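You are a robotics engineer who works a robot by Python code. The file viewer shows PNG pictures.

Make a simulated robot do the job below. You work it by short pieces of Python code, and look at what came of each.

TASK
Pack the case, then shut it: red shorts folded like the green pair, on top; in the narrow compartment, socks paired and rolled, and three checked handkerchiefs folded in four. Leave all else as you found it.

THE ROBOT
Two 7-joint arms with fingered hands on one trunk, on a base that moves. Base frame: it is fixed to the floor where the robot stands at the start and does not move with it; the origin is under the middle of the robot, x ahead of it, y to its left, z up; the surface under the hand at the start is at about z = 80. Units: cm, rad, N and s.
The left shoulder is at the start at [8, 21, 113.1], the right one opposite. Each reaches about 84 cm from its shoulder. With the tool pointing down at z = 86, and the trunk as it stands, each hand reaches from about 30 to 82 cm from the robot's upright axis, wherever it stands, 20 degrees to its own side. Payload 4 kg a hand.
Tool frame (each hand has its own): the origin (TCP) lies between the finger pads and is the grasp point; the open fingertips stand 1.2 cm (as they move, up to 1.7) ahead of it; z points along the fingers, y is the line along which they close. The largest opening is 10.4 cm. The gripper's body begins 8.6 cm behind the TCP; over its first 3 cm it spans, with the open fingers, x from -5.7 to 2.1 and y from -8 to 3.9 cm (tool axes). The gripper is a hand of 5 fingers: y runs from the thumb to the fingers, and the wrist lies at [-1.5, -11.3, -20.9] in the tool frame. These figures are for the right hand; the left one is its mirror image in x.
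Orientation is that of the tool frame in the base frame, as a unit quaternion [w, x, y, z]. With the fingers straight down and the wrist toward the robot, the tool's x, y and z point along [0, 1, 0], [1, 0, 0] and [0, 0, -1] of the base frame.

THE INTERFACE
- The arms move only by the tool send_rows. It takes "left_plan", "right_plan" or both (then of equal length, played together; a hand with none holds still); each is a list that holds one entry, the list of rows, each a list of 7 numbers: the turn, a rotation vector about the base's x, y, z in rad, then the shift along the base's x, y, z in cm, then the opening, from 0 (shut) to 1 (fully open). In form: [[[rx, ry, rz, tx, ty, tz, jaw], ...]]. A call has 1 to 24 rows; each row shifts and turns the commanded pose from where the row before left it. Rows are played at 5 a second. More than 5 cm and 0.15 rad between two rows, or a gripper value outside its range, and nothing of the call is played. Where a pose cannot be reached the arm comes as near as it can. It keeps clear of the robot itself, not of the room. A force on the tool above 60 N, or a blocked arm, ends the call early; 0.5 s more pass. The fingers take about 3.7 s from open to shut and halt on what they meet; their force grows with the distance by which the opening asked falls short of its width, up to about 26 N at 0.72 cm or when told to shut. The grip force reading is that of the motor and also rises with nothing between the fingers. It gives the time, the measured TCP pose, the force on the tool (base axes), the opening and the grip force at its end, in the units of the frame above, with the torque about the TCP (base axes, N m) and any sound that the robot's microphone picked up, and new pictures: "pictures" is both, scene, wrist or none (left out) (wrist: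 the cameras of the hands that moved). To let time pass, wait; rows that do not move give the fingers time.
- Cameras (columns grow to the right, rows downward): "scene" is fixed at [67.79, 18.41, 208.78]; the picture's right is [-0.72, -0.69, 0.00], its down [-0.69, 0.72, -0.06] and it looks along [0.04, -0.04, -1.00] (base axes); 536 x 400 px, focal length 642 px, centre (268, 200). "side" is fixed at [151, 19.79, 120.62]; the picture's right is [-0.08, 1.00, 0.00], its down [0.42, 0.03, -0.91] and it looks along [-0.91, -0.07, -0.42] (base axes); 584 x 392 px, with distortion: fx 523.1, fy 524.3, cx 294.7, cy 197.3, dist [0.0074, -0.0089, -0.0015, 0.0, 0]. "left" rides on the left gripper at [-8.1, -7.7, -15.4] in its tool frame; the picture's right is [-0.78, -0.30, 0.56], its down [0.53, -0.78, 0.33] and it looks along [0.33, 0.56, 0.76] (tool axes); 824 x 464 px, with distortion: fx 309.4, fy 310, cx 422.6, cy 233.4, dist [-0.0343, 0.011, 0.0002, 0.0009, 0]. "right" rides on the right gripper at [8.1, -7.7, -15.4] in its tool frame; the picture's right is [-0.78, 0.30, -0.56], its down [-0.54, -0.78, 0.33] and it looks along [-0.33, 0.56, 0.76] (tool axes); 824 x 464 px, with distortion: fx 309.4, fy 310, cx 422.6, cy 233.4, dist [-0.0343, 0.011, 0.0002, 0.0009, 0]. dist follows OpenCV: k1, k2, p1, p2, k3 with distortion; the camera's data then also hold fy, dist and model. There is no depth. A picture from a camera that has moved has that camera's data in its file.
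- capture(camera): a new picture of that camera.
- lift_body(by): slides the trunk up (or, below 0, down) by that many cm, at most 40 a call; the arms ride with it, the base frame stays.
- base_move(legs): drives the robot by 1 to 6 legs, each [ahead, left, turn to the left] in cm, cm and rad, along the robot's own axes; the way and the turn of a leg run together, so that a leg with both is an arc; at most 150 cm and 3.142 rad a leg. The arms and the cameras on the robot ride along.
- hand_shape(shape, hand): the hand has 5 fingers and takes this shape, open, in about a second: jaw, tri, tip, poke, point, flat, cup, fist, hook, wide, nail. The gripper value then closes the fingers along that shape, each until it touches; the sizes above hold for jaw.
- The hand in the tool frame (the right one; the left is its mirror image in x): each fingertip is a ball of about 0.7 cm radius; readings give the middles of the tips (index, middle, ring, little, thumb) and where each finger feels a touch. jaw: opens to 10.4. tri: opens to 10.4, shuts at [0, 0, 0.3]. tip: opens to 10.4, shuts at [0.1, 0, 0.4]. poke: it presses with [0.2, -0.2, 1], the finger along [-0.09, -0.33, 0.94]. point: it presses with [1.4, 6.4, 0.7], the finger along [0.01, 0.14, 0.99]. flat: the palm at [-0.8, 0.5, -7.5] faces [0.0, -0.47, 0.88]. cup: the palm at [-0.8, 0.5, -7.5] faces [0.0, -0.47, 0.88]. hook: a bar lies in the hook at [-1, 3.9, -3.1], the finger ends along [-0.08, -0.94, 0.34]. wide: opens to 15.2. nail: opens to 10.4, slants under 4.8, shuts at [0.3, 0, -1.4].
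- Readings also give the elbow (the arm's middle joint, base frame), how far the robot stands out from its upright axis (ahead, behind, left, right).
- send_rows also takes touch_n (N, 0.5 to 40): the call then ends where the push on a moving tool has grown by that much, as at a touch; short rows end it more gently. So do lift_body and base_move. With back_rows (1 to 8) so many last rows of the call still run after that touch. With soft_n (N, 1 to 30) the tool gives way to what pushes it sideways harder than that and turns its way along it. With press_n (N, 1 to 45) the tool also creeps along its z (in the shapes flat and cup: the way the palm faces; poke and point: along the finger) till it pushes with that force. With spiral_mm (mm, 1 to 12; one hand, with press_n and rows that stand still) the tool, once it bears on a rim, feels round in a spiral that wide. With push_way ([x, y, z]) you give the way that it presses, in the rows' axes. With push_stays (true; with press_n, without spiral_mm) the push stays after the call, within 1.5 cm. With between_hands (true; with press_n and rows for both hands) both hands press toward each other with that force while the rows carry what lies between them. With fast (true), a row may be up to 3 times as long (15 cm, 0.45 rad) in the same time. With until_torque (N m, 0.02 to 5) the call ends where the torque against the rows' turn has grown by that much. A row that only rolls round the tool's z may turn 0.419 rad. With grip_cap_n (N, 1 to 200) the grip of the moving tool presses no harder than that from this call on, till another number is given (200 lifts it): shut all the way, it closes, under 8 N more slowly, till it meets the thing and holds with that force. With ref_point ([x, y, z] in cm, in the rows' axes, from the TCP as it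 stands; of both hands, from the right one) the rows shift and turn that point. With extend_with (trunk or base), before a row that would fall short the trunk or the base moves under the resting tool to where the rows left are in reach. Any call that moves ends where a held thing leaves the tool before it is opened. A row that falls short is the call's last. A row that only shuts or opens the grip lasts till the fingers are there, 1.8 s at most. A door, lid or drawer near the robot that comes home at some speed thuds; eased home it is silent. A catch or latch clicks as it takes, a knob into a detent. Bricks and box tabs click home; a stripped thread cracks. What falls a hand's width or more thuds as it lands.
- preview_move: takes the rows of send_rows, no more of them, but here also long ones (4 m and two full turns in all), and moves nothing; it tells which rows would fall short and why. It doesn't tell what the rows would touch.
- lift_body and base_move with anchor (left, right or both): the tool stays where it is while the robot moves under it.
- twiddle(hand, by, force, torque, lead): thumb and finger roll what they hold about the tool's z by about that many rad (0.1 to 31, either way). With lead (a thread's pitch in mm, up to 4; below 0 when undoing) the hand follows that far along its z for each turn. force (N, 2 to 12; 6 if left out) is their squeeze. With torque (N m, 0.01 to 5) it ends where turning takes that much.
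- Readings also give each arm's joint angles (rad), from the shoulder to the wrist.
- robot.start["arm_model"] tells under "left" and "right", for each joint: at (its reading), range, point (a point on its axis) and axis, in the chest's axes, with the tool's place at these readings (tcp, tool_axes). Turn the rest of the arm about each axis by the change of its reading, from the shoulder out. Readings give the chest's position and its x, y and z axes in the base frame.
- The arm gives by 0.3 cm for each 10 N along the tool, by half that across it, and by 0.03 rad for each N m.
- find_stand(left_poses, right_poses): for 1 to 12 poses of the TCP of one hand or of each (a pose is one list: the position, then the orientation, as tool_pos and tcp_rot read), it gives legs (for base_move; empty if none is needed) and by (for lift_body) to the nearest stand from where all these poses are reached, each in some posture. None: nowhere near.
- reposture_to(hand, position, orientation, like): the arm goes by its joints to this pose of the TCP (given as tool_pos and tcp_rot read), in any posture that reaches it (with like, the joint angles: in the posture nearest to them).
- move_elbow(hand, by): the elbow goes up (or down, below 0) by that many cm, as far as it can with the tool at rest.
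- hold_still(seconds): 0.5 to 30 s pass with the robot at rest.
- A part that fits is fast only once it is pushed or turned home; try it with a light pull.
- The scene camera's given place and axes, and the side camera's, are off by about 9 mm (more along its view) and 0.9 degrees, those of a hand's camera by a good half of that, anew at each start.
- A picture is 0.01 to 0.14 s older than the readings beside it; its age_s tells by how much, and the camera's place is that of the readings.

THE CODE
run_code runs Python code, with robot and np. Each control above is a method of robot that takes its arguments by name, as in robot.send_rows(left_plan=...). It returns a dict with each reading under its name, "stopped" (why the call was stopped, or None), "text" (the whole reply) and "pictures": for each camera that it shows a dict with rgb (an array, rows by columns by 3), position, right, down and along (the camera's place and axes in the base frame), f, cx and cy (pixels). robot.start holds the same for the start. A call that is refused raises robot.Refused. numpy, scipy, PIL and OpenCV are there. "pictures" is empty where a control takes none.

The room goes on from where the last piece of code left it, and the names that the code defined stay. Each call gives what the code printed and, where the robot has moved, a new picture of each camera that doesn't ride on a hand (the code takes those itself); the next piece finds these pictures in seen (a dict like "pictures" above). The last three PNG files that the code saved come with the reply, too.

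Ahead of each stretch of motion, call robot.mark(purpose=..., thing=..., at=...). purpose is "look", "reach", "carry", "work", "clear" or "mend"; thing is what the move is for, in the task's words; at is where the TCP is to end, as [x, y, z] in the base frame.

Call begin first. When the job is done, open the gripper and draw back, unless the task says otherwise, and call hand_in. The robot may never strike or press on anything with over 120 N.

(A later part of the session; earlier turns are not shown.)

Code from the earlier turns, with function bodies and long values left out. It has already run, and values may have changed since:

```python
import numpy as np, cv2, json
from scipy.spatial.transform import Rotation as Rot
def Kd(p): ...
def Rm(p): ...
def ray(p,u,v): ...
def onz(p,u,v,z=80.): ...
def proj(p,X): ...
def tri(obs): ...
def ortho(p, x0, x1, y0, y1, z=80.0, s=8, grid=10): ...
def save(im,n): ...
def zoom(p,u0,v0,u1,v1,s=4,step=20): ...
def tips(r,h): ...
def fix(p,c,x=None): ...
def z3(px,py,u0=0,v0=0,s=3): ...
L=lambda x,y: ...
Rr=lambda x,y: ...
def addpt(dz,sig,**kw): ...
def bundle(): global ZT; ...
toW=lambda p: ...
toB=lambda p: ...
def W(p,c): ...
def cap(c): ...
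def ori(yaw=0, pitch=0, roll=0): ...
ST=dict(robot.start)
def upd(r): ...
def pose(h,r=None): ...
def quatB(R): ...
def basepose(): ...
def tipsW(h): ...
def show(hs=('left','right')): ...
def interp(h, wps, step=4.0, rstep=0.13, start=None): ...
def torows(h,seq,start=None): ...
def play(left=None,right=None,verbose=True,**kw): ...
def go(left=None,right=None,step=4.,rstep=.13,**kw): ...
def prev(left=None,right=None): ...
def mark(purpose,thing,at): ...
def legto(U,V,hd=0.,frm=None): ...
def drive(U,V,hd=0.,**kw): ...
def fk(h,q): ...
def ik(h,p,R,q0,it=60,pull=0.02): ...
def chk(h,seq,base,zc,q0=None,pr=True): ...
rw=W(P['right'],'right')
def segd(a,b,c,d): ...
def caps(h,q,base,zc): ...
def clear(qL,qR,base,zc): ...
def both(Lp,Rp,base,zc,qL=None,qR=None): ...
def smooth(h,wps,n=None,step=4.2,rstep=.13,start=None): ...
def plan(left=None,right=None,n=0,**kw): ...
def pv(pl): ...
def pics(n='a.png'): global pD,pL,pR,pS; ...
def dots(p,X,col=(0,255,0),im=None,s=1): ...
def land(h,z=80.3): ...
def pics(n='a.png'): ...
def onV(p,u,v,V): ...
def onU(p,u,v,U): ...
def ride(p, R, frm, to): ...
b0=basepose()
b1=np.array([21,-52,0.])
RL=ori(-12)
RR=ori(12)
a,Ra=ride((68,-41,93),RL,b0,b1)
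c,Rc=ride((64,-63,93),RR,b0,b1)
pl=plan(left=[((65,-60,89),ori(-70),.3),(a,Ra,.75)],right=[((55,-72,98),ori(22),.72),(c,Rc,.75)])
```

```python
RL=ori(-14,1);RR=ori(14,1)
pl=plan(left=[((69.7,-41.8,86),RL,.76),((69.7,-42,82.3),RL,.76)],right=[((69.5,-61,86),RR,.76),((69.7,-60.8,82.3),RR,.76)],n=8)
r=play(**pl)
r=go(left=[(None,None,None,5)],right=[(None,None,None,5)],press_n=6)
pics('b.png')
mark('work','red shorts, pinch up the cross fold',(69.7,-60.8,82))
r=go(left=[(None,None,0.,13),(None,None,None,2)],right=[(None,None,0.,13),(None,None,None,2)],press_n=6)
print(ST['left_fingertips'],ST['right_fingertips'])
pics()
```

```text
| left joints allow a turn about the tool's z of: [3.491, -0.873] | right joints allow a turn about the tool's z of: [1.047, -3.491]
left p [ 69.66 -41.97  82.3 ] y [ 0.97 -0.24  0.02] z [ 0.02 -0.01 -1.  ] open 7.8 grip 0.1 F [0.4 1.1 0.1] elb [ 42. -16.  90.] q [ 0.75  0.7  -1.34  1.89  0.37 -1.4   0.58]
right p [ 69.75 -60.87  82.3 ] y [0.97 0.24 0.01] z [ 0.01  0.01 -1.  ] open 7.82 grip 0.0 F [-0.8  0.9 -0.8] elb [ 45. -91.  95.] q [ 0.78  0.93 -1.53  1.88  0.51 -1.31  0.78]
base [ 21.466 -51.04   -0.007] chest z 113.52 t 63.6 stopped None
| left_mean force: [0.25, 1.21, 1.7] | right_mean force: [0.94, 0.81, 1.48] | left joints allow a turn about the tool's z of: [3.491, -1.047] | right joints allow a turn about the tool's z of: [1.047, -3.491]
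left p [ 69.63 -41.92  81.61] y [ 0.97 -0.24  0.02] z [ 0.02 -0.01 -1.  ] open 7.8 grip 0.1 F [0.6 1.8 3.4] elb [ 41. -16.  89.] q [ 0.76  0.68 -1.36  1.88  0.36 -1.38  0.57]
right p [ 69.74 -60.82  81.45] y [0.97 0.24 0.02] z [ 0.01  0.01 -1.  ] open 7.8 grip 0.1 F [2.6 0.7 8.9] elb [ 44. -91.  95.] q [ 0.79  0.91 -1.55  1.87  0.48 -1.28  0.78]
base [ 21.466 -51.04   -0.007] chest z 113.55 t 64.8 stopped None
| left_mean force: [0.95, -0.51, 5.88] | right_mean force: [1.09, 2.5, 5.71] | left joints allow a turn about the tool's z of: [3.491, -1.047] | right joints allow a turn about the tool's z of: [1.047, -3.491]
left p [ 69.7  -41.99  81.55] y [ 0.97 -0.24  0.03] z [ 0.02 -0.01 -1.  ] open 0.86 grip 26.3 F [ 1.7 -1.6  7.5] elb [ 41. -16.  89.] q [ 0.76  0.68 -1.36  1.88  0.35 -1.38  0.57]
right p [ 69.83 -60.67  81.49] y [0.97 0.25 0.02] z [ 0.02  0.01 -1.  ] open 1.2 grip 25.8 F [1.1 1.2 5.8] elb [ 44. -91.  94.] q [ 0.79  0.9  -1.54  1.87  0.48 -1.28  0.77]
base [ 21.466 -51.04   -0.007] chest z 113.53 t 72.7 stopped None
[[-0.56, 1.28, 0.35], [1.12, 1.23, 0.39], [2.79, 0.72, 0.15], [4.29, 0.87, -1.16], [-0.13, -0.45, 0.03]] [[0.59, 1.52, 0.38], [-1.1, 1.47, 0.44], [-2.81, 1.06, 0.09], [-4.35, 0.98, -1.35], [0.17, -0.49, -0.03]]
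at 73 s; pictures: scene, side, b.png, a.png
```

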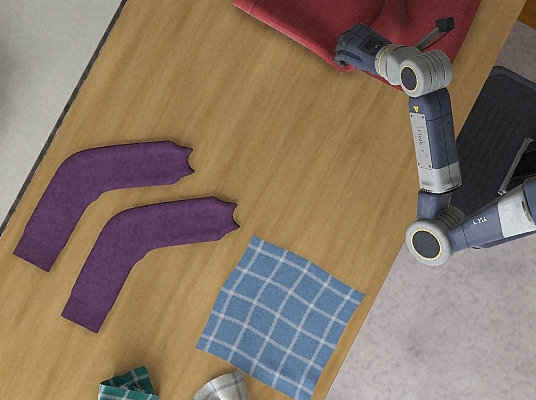

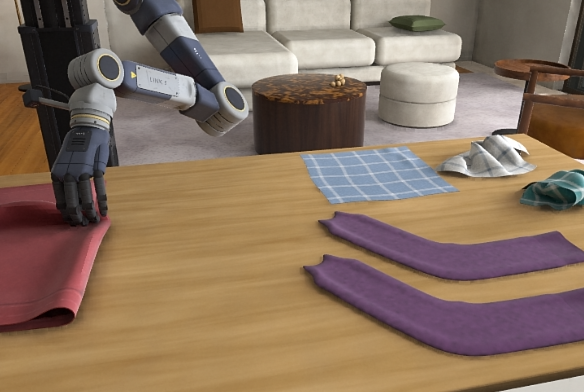

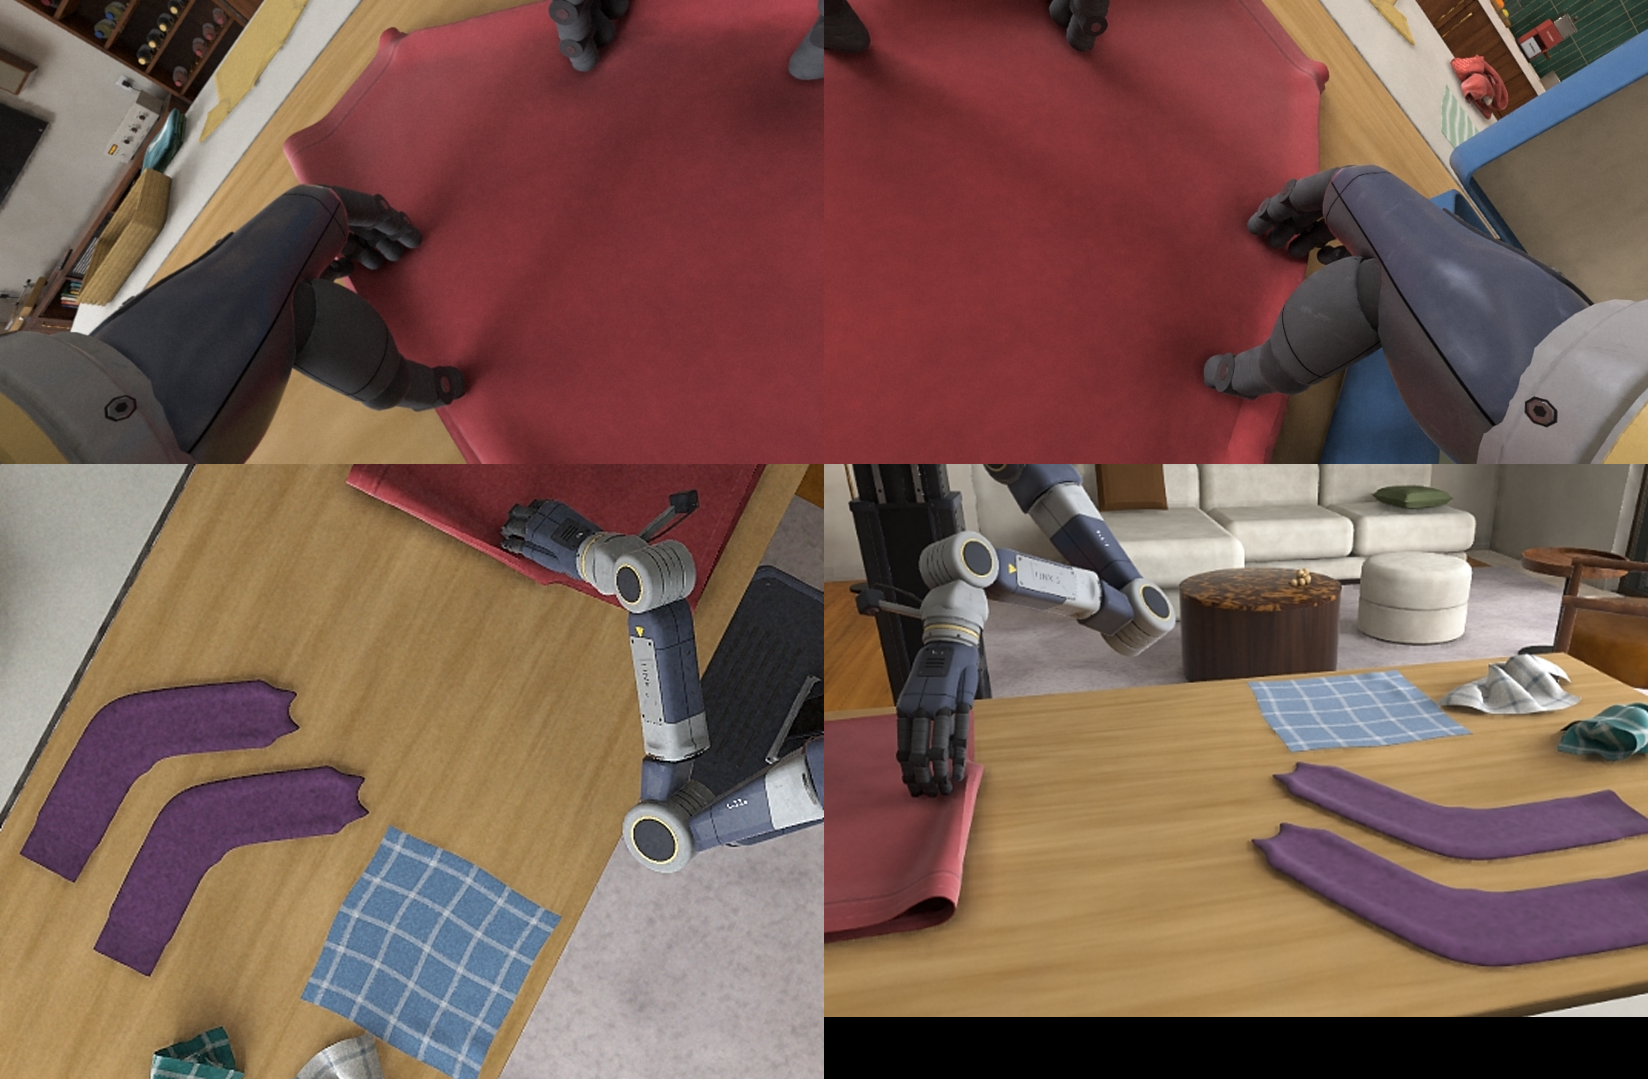

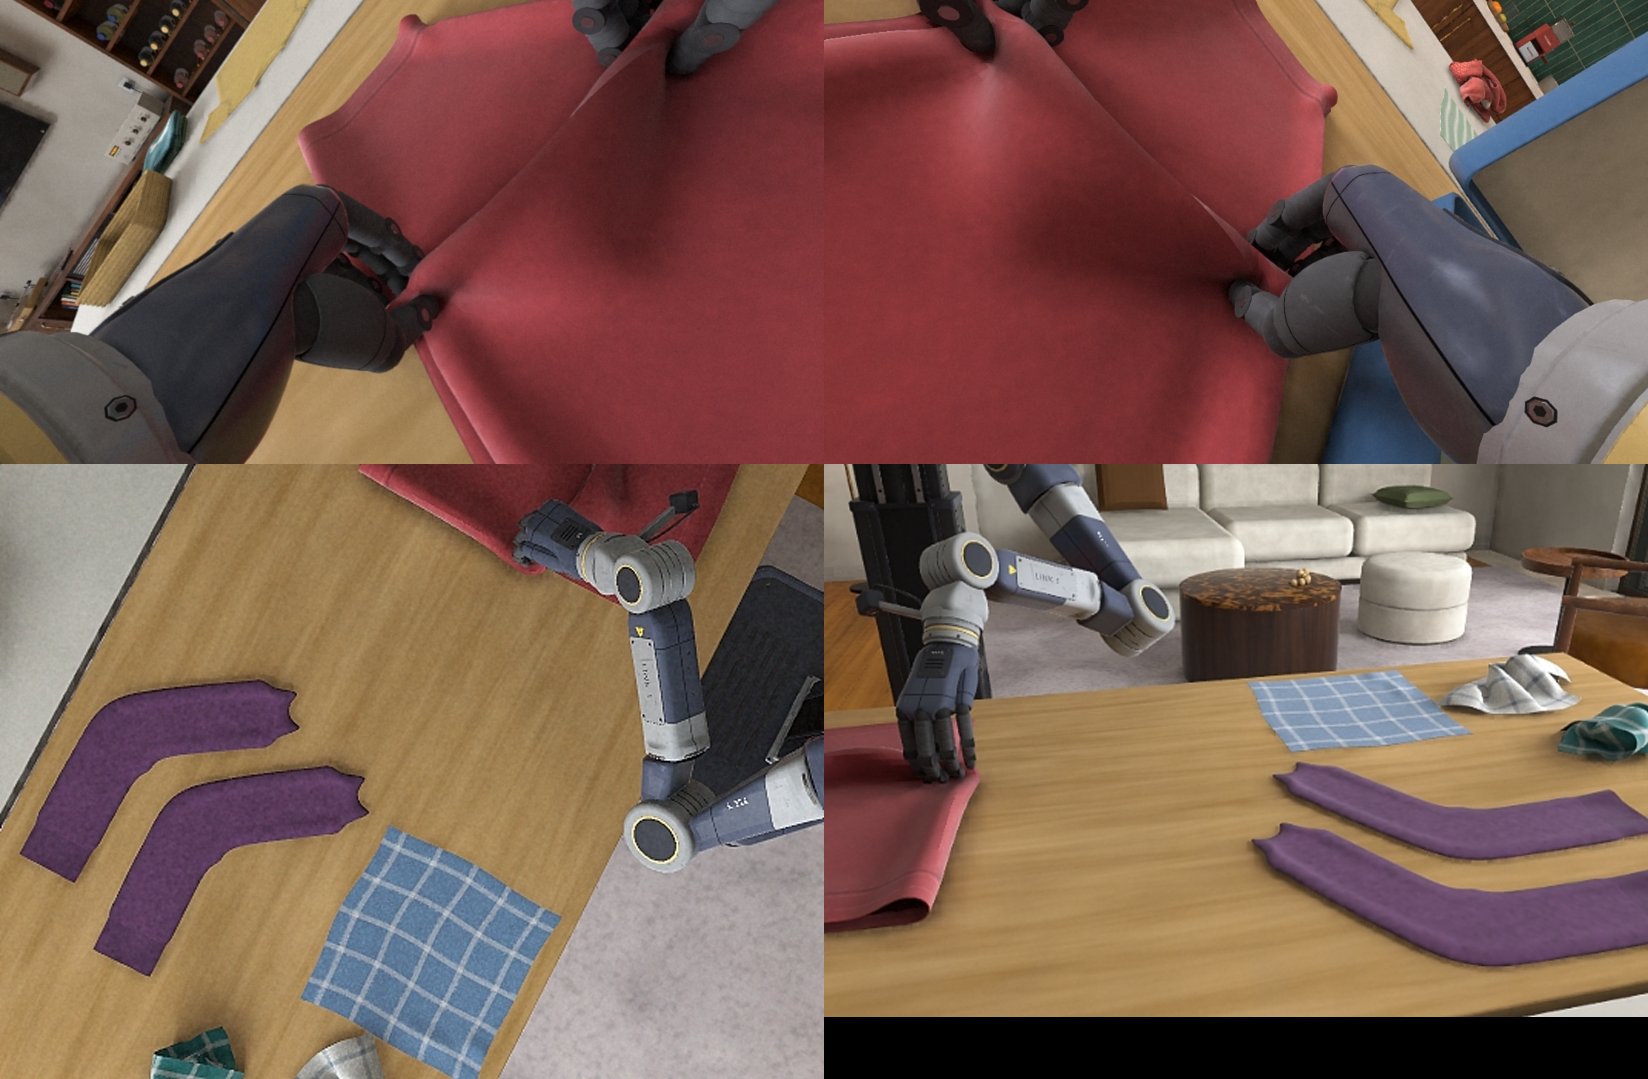

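```python
mark('carry','red shorts, into the case',(61,-98,84))
r=upd(robot.lift_body(by=12));show();pics()
```

```text
left p [ 69.68 -41.97  93.24] y [ 0.97 -0.24  0.02] z [ 0.02 -0.01 -1.  ] open 0.36 grip 26.0 F [-0.7  0.2 -0.6] elb [ 41. -16. 101.] q [ 0.77  0.67 -1.36  1.88  0.35 -1.38  0.57]
right p [ 69.8  -60.86  93.03] y [0.97 0.24 0.01] z [ 0.01  0.01 -1.  ] open 0.58 grip 26.5 F [ 0.3  2.  -0.4] elb [ 44. -91. 106.] q [ 0.8   0.9  -1.55  1.87  0.48 -1.28  0.77]
base [ 21.466 -51.04   -0.007] chest z 125.48 t 74.9 stopped None
at 75 s; pictures: scene, side, a.png
```

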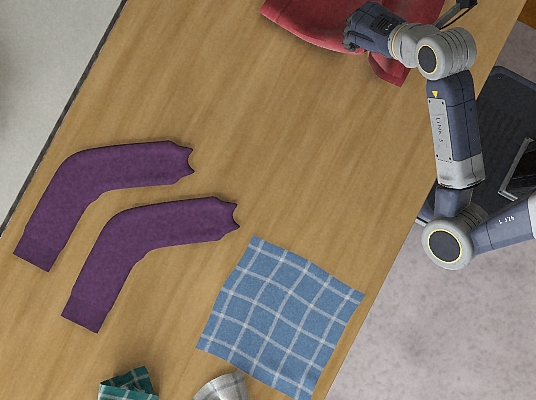

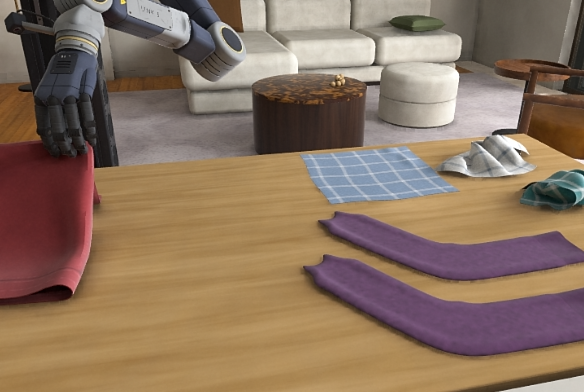

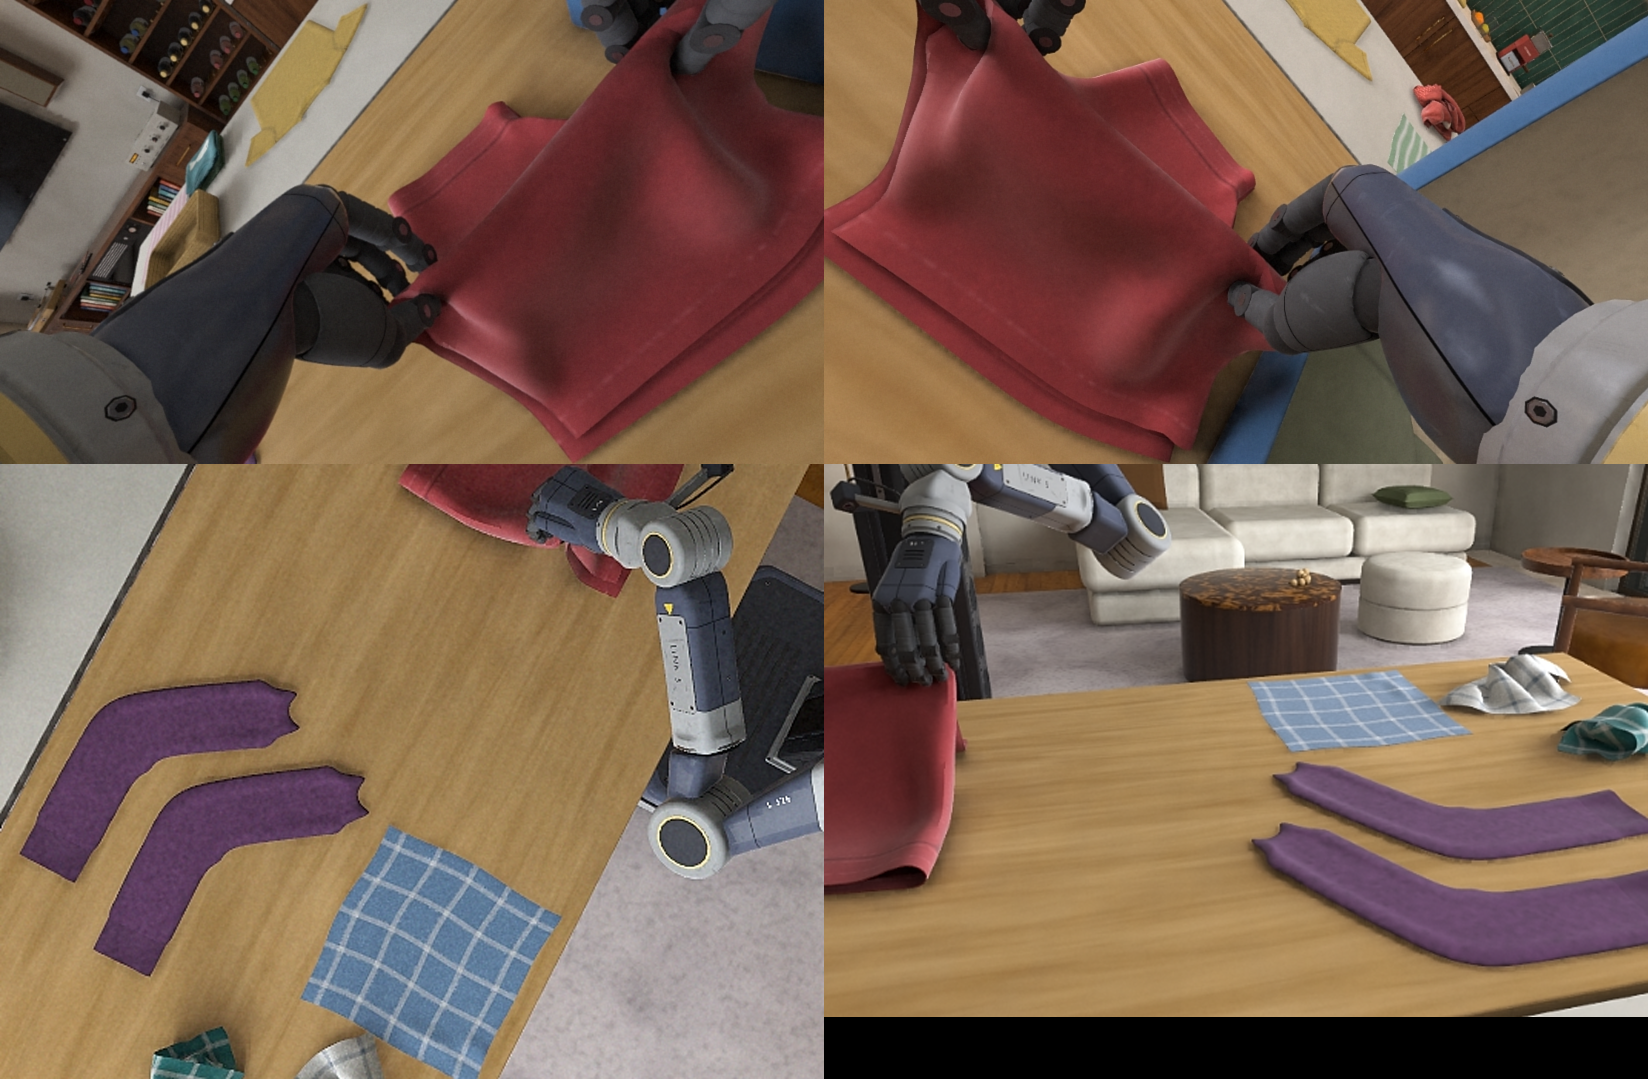

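```python
save(np.vstack([np.hstack([zoom(pL,600,0,824,230,4,0),zoom(pR,0,0,224,230,4,0)]),np.hstack([zoom(pL,370,260,594,464,4,0),zoom(pR,290,260,514,464,4,0)])]),'a.png')
save(np.hstack([zoom(pD,0,120,120,320,5,20),zoom(pS,250,0,450,200,5,20)]),'b.png')
print(ST['left_fingertips'],ST['right_fingertips'])
```

```text
[[-1.29, 1.16, 0.52], [1.1, 1.03, 0.37], [2.86, 0.46, 0.12], [4.31, 0.67, -1.17], [-0.32, -0.36, 0.07]] [[0.83, 1.39, 0.5], [-1.15, 1.18, 0.38], [-2.66, 0.76, 0.13], [-4.26, 0.8, -1.3], [0.28, -0.47, 0.06]]
at 75 s; pictures: a.png, b.png
```

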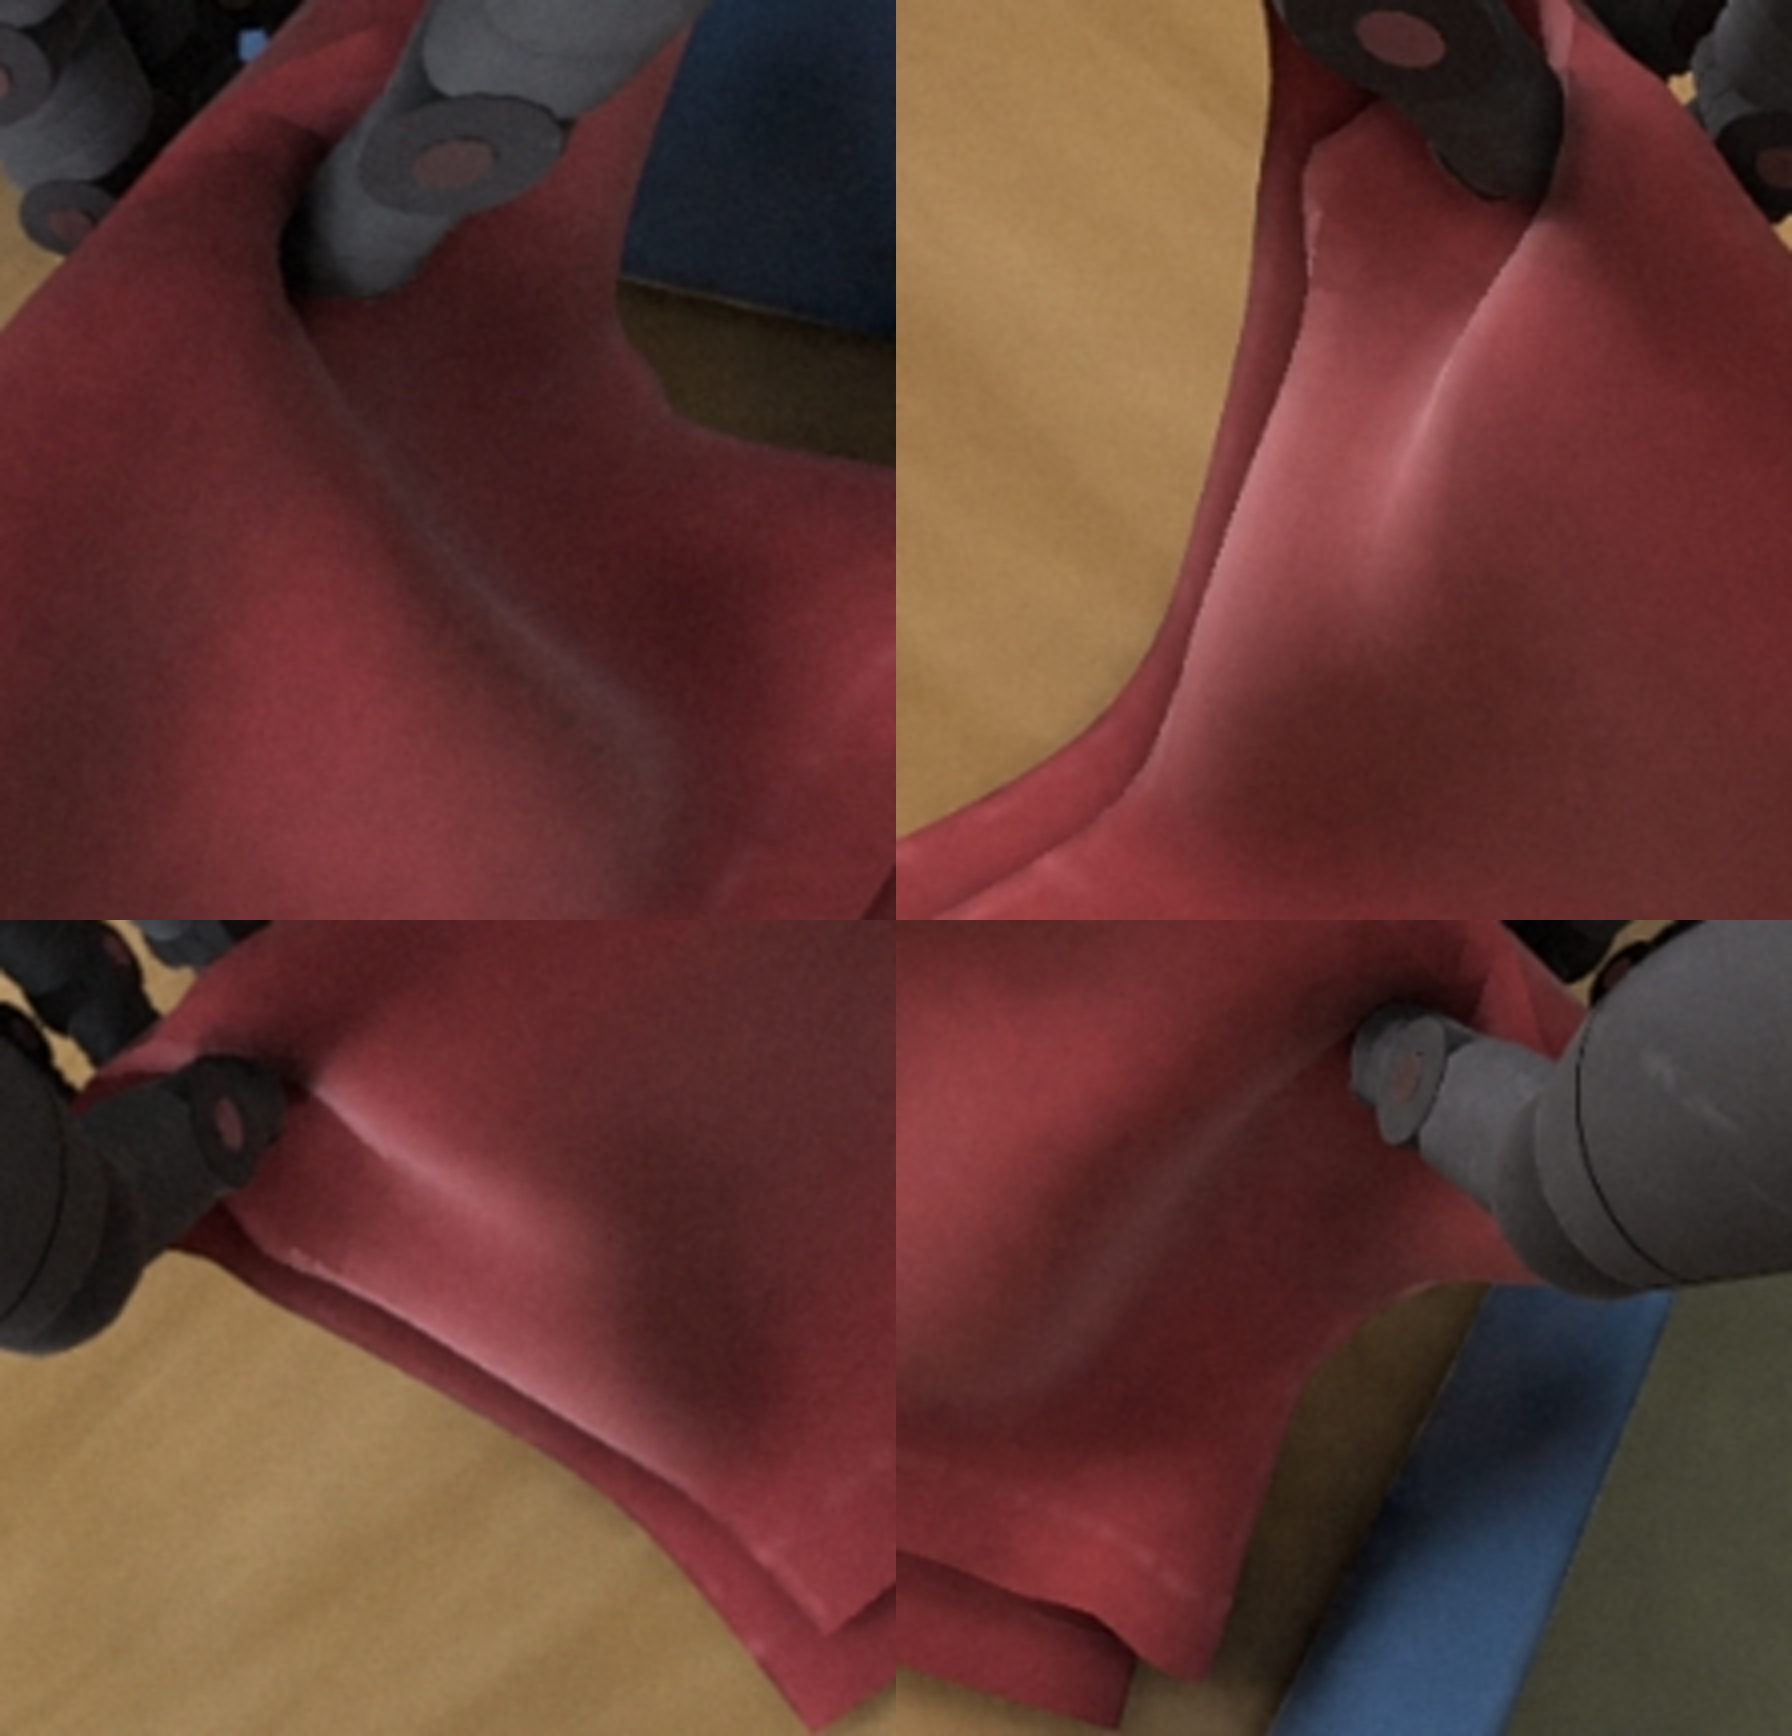

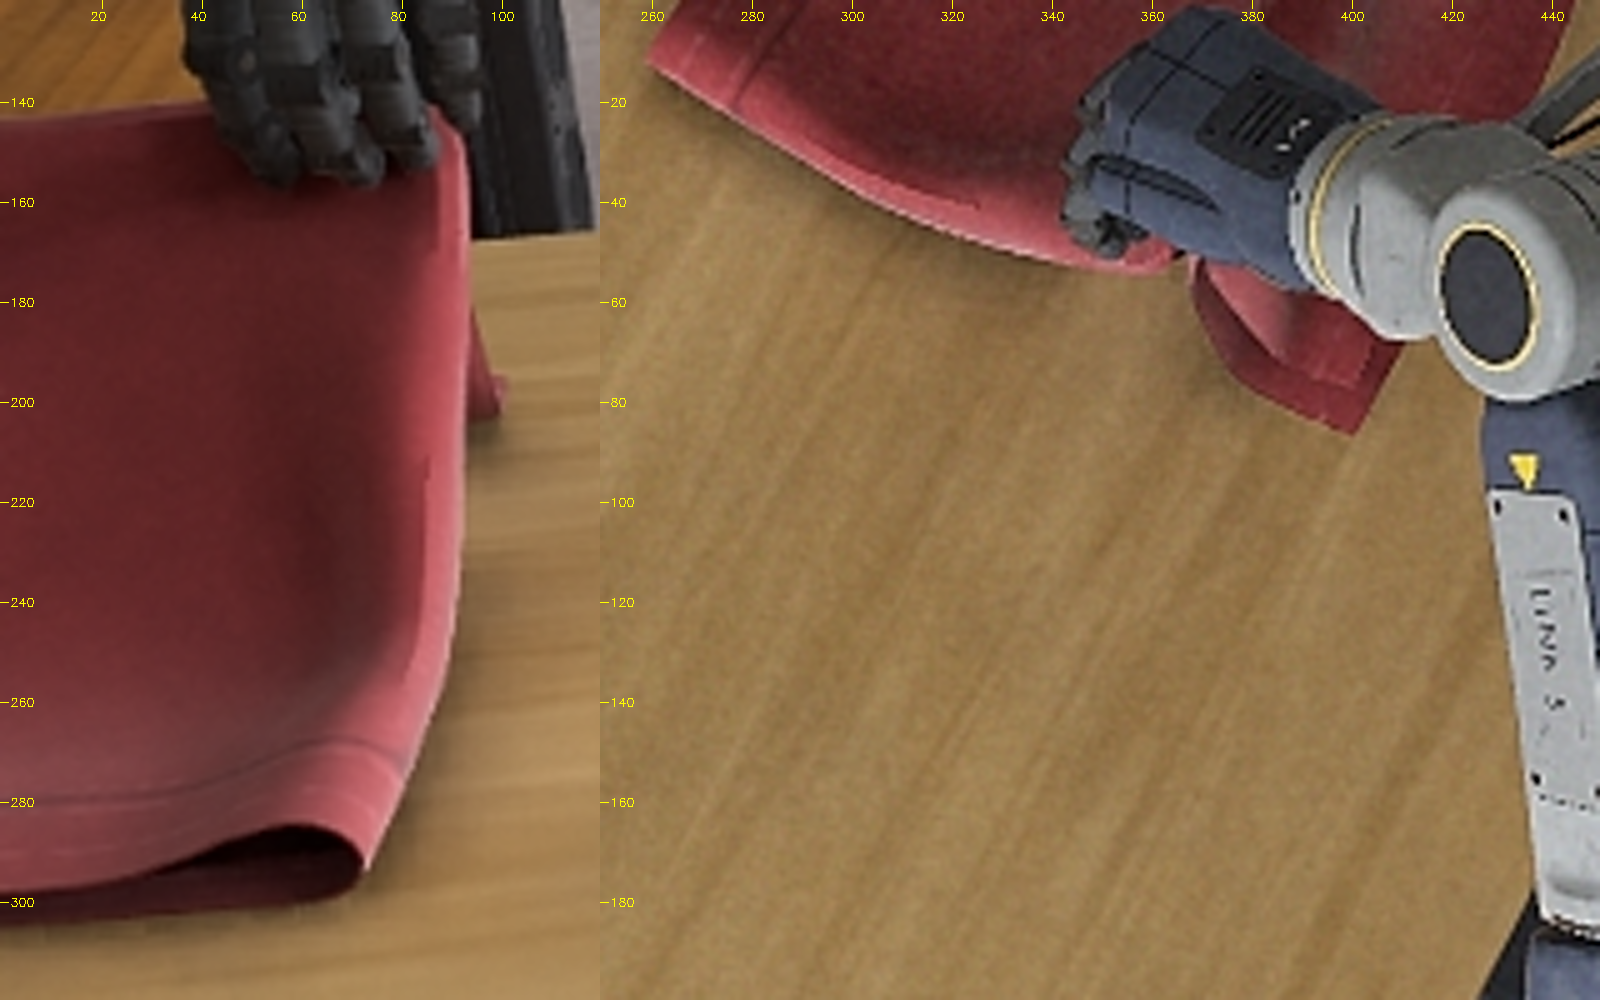

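```python
r=upd(robot.lift_body(by=8))
pl=plan(left=[((72,-42,108),None,None),((78,-42,115),None,None)],right=[((72,-60.9,108),None,None),((78,-60.9,115),None,None)],n=12)
pv(pl)
r=play(**pl);pics()
```

```text
12 rows: every row is in reach
left fingertips at the last pose, as now bent (base frame): [[87.7, -19.2, 114.7], [87.6, -16.6, 114.7], [87.0, -15.0, 115.1], [87.0, -13.5, 116.3], [86.4, -18.2, 115.0]]
right fingertips at the last pose, as now bent (base frame): [[93.0, -34.6, 114.6], [93.5, -36.2, 114.6], [94.1, -38.0, 115.0], [94.8, -39.3, 116.4], [91.4, -35.7, 115.0]]
| left joints allow a turn about the tool's z of: [2.094, -2.443] | right joints allow a turn about the tool's z of: [2.443, -2.269]
left p [ 78.03 -42.06 115.11] y [ 0.97 -0.24  0.02] z [ 0.02 -0.01 -1.  ] open 0.22 grip 25.8 F [-0.6  1.3 -0.1] elb [ 52. -17. 119.] q [ 0.46  1.11 -0.98  1.64  0.69 -1.57  0.54]
right p [ 77.92 -60.91 115.11] y [0.97 0.25 0.01] z [ 0.01  0.01 -1.  ] open 0.43 grip 25.8 F [ 0.6 -0.6 -2.9] elb [ 52. -89. 123.] q [ 0.54  1.26 -1.16  1.63  0.84 -1.45  0.65]
base [ 21.466 -51.04   -0.007] chest z 133.53 t 80.2 stopped None
at 82 s; pictures: scene, side, a.png
```

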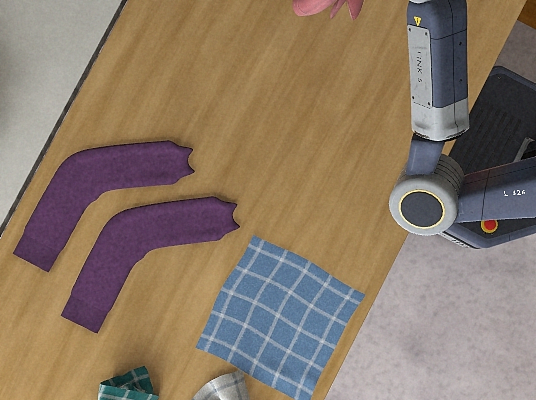

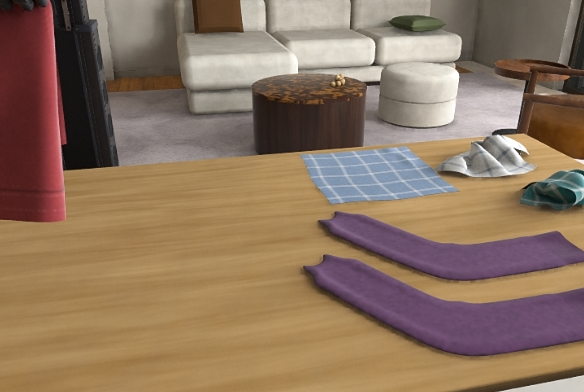

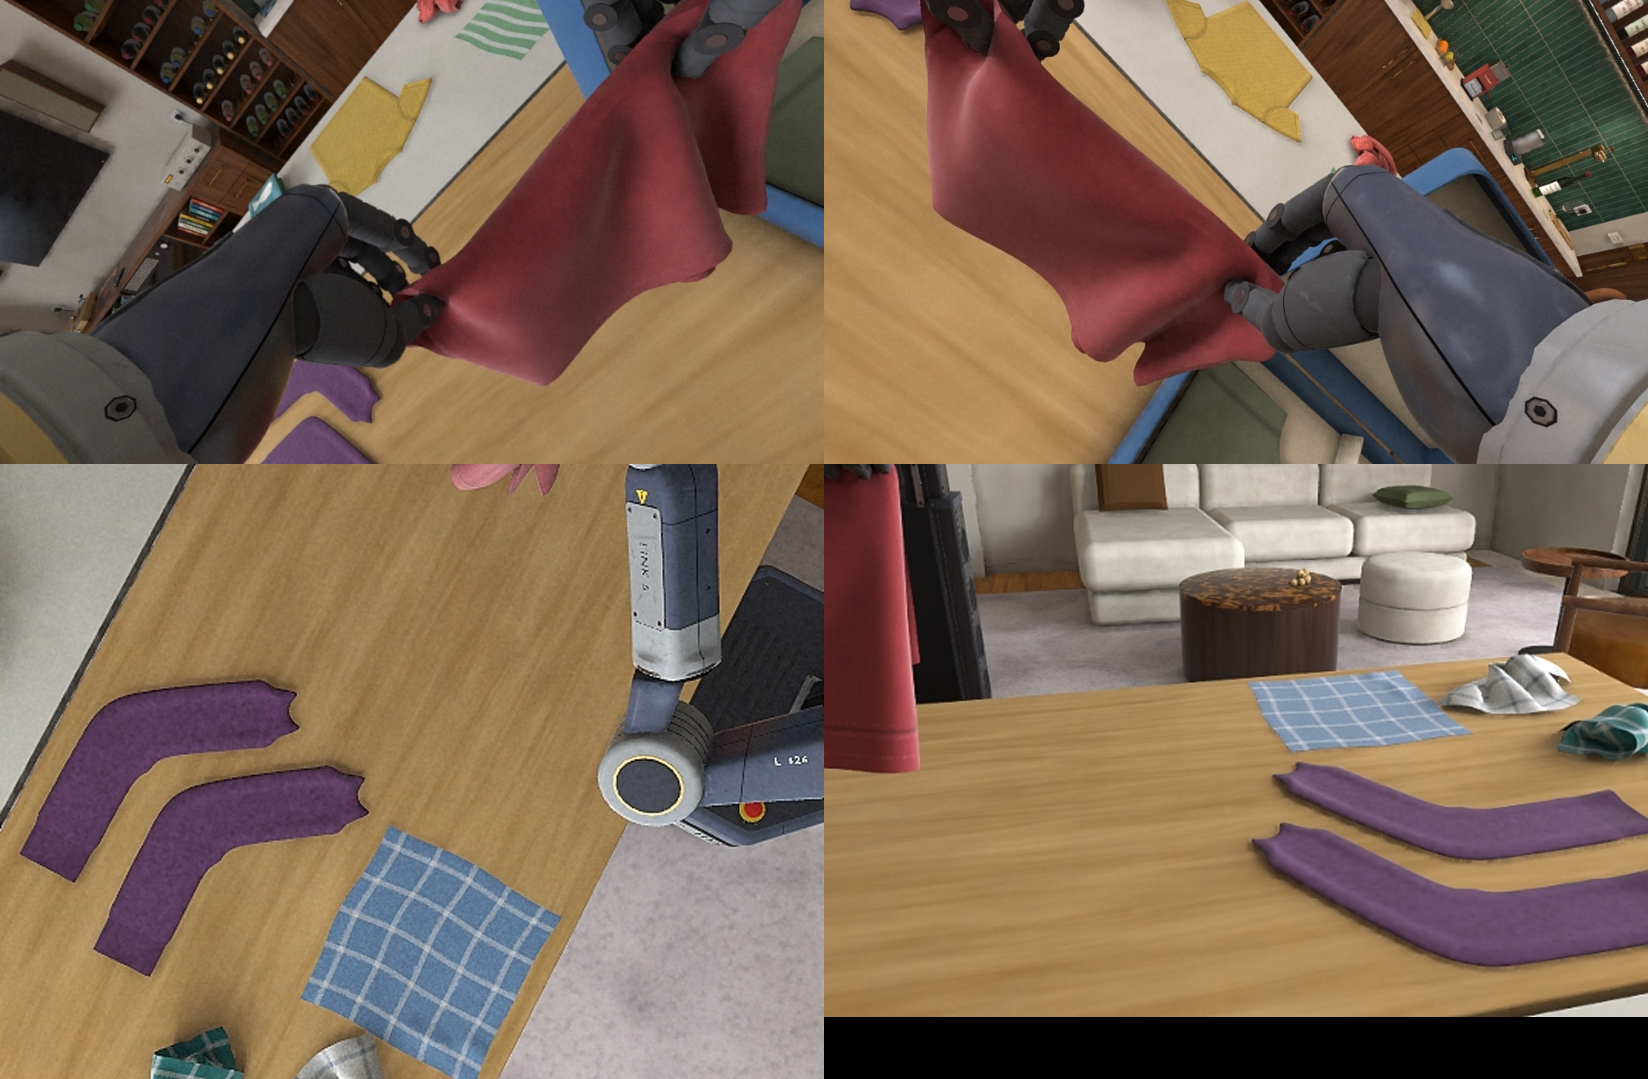

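```python
print(tri([(pD,65,221),(pS,300,13)]))
print(tri([(pL,548,385),(pR,110,205),(pS,355,20)]))
print(tri([(pL,767,211),(pR,312,384)]))
print(tri([(pL,730,250),(pR,252,347)]))
print(onU(pD,0,219,81),onU(pD,40,222,82))
```

```text
(array([ 82.89088813, -41.35864824,  87.60648594]), [array([-2.4, -0.3]), array([-0.6,  1.5])])
(array([ 72.87148952, -41.28995486,  98.96347455]), [array([-3.5, -2.3]), array([-4.9,  3.9]), array([-0.4, -0.6])])
(array([ 72.39553548, -62.82832861,  99.85309762]), [array([-2.8, -1.9]), array([-1.8,  2. ])])
(array([ 71.03503733, -56.4745547 , 107.20097968]), [array([-0.7, -0.5]), array([-0.5,  0.5])])
[ 81.         -49.54892651  87.84311277] [ 82.         -44.43273975  87.3026369 ]
at 82 s; pictures: none, as the robot has not moved
```

```python
tip=lambda R,a:Rot.from_euler('y',-a,degrees=True)*R
pl=plan(left=[((77,-42,117),tip(RL,45),None)],right=[((77,-60.9,117),tip(RR,45),None)],n=9)
pv(pl)
r=play(**pl);pics()
```

```text
9 rows: every row is in reach
left fingertips at the last pose, as now bent (base frame): [[86.9, -19.4, 117.1], [86.6, -16.9, 117.6], [85.7, -15.4, 117.8], [84.8, -14.2, 118.9], [85.6, -18.4, 116.6]]
right fingertips at the last pose, as now bent (base frame): [[92.1, -34.8, 117.5], [92.6, -36.5, 117.5], [92.9, -38.3, 117.8], [92.5, -40.0, 119.0], [90.8, -35.9, 116.5]]
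| left joints allow a turn about the tool's z of: [1.047, -3.84] | right joints allow a turn about the tool's z of: [3.84, -0.873]
left p [ 76.95 -42.02 117.  ] y [ 0.67 -0.24  0.7 ] z [ 0.72 -0.   -0.7 ] open 0.19 grip 26.1 F [ 0.6 -1.   1.5] elb [ 40. -16. 109.] q [ 0.84  0.63 -1.42  2.05 -0.3  -0.96  0.69]
right p [ 76.97 -60.88 117.01] y [0.67 0.24 0.7 ] z [ 0.72  0.   -0.7 ] open 0.41 grip 26.4 F [ 2.5  1.1 -2.4] elb [ 43. -91. 114.] q [ 0.86  0.87 -1.58  2.04 -0.29 -1.02  0.96]
base [ 21.466 -51.04   -0.007] chest z 133.52 t 84.5 stopped None
at 86 s; pictures: scene, side, a.png
```

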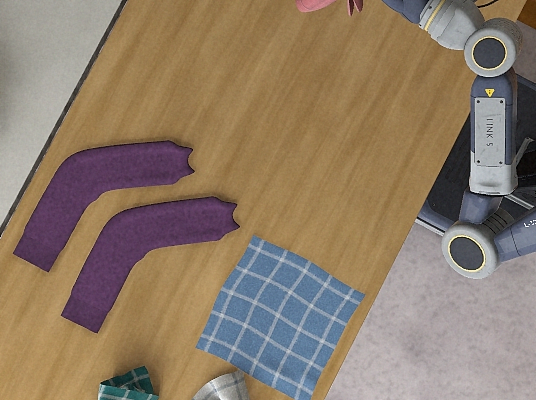

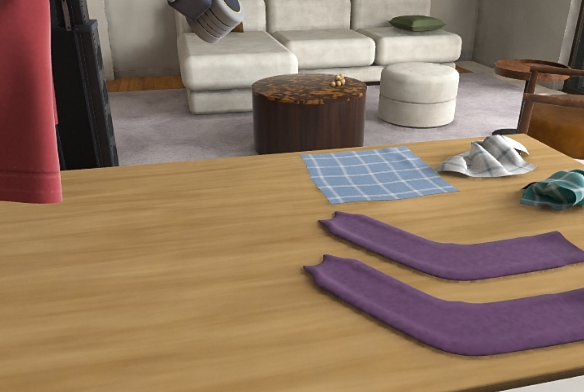

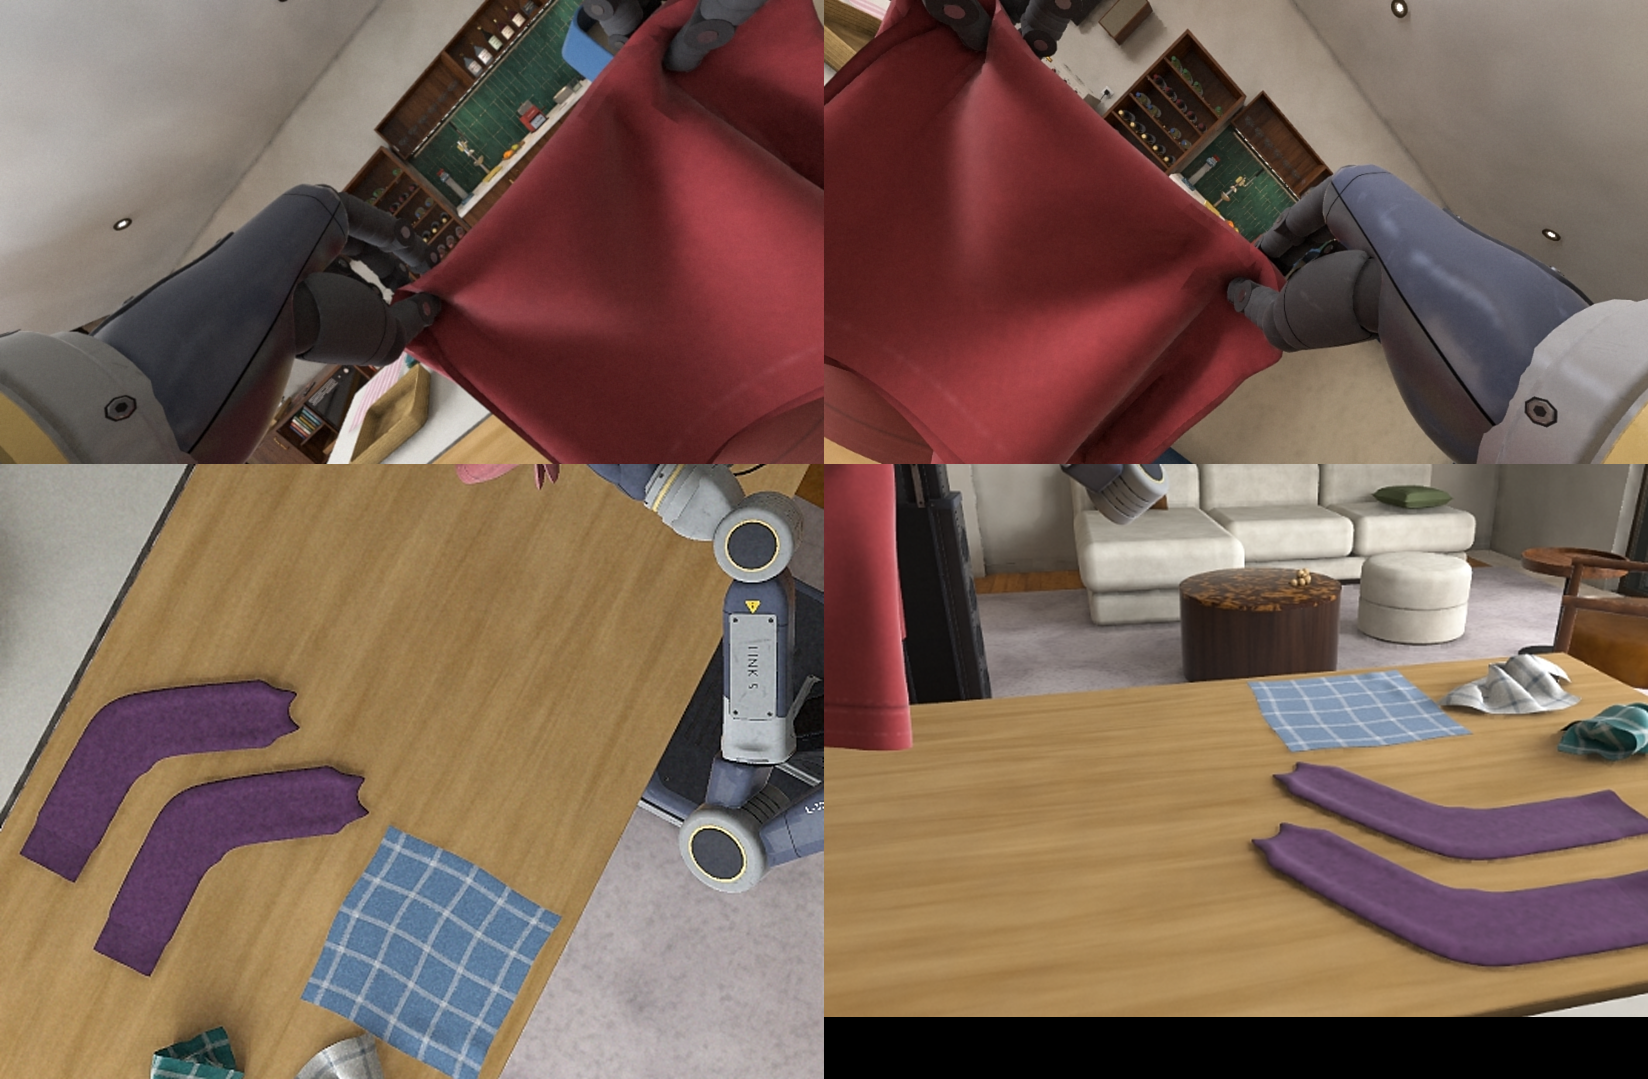

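```python
b=basepose()
r=drive(b[0]-1.5,b[1]-37.2,0.)
pics()
```

```text
left p [ 75.4  -80.95 117.07] y [ 0.67 -0.25  0.7 ] z [ 0.72 -0.01 -0.7 ] open 0.19 grip 26.2 F [ 0.5 -0.5  0.3] elb [ 37. -54. 109.] q [ 0.91  0.63 -1.44  2.07 -0.26 -0.93  0.67]
right p [ 75.18 -99.81 116.93] y [0.67 0.23 0.7 ] z [ 0.72 -0.   -0.69] open 0.38 grip 26.1 F [ 1.2  2.5 -1.7] elb [  42. -128.  113.] q [ 0.79  0.86 -1.56  2.04 -0.32 -1.08  0.96]
base [ 19.54  -89.337  -0.01 ] chest z 133.33 t 89.1 stopped None
at 90 s; pictures: scene, side, a.png
```

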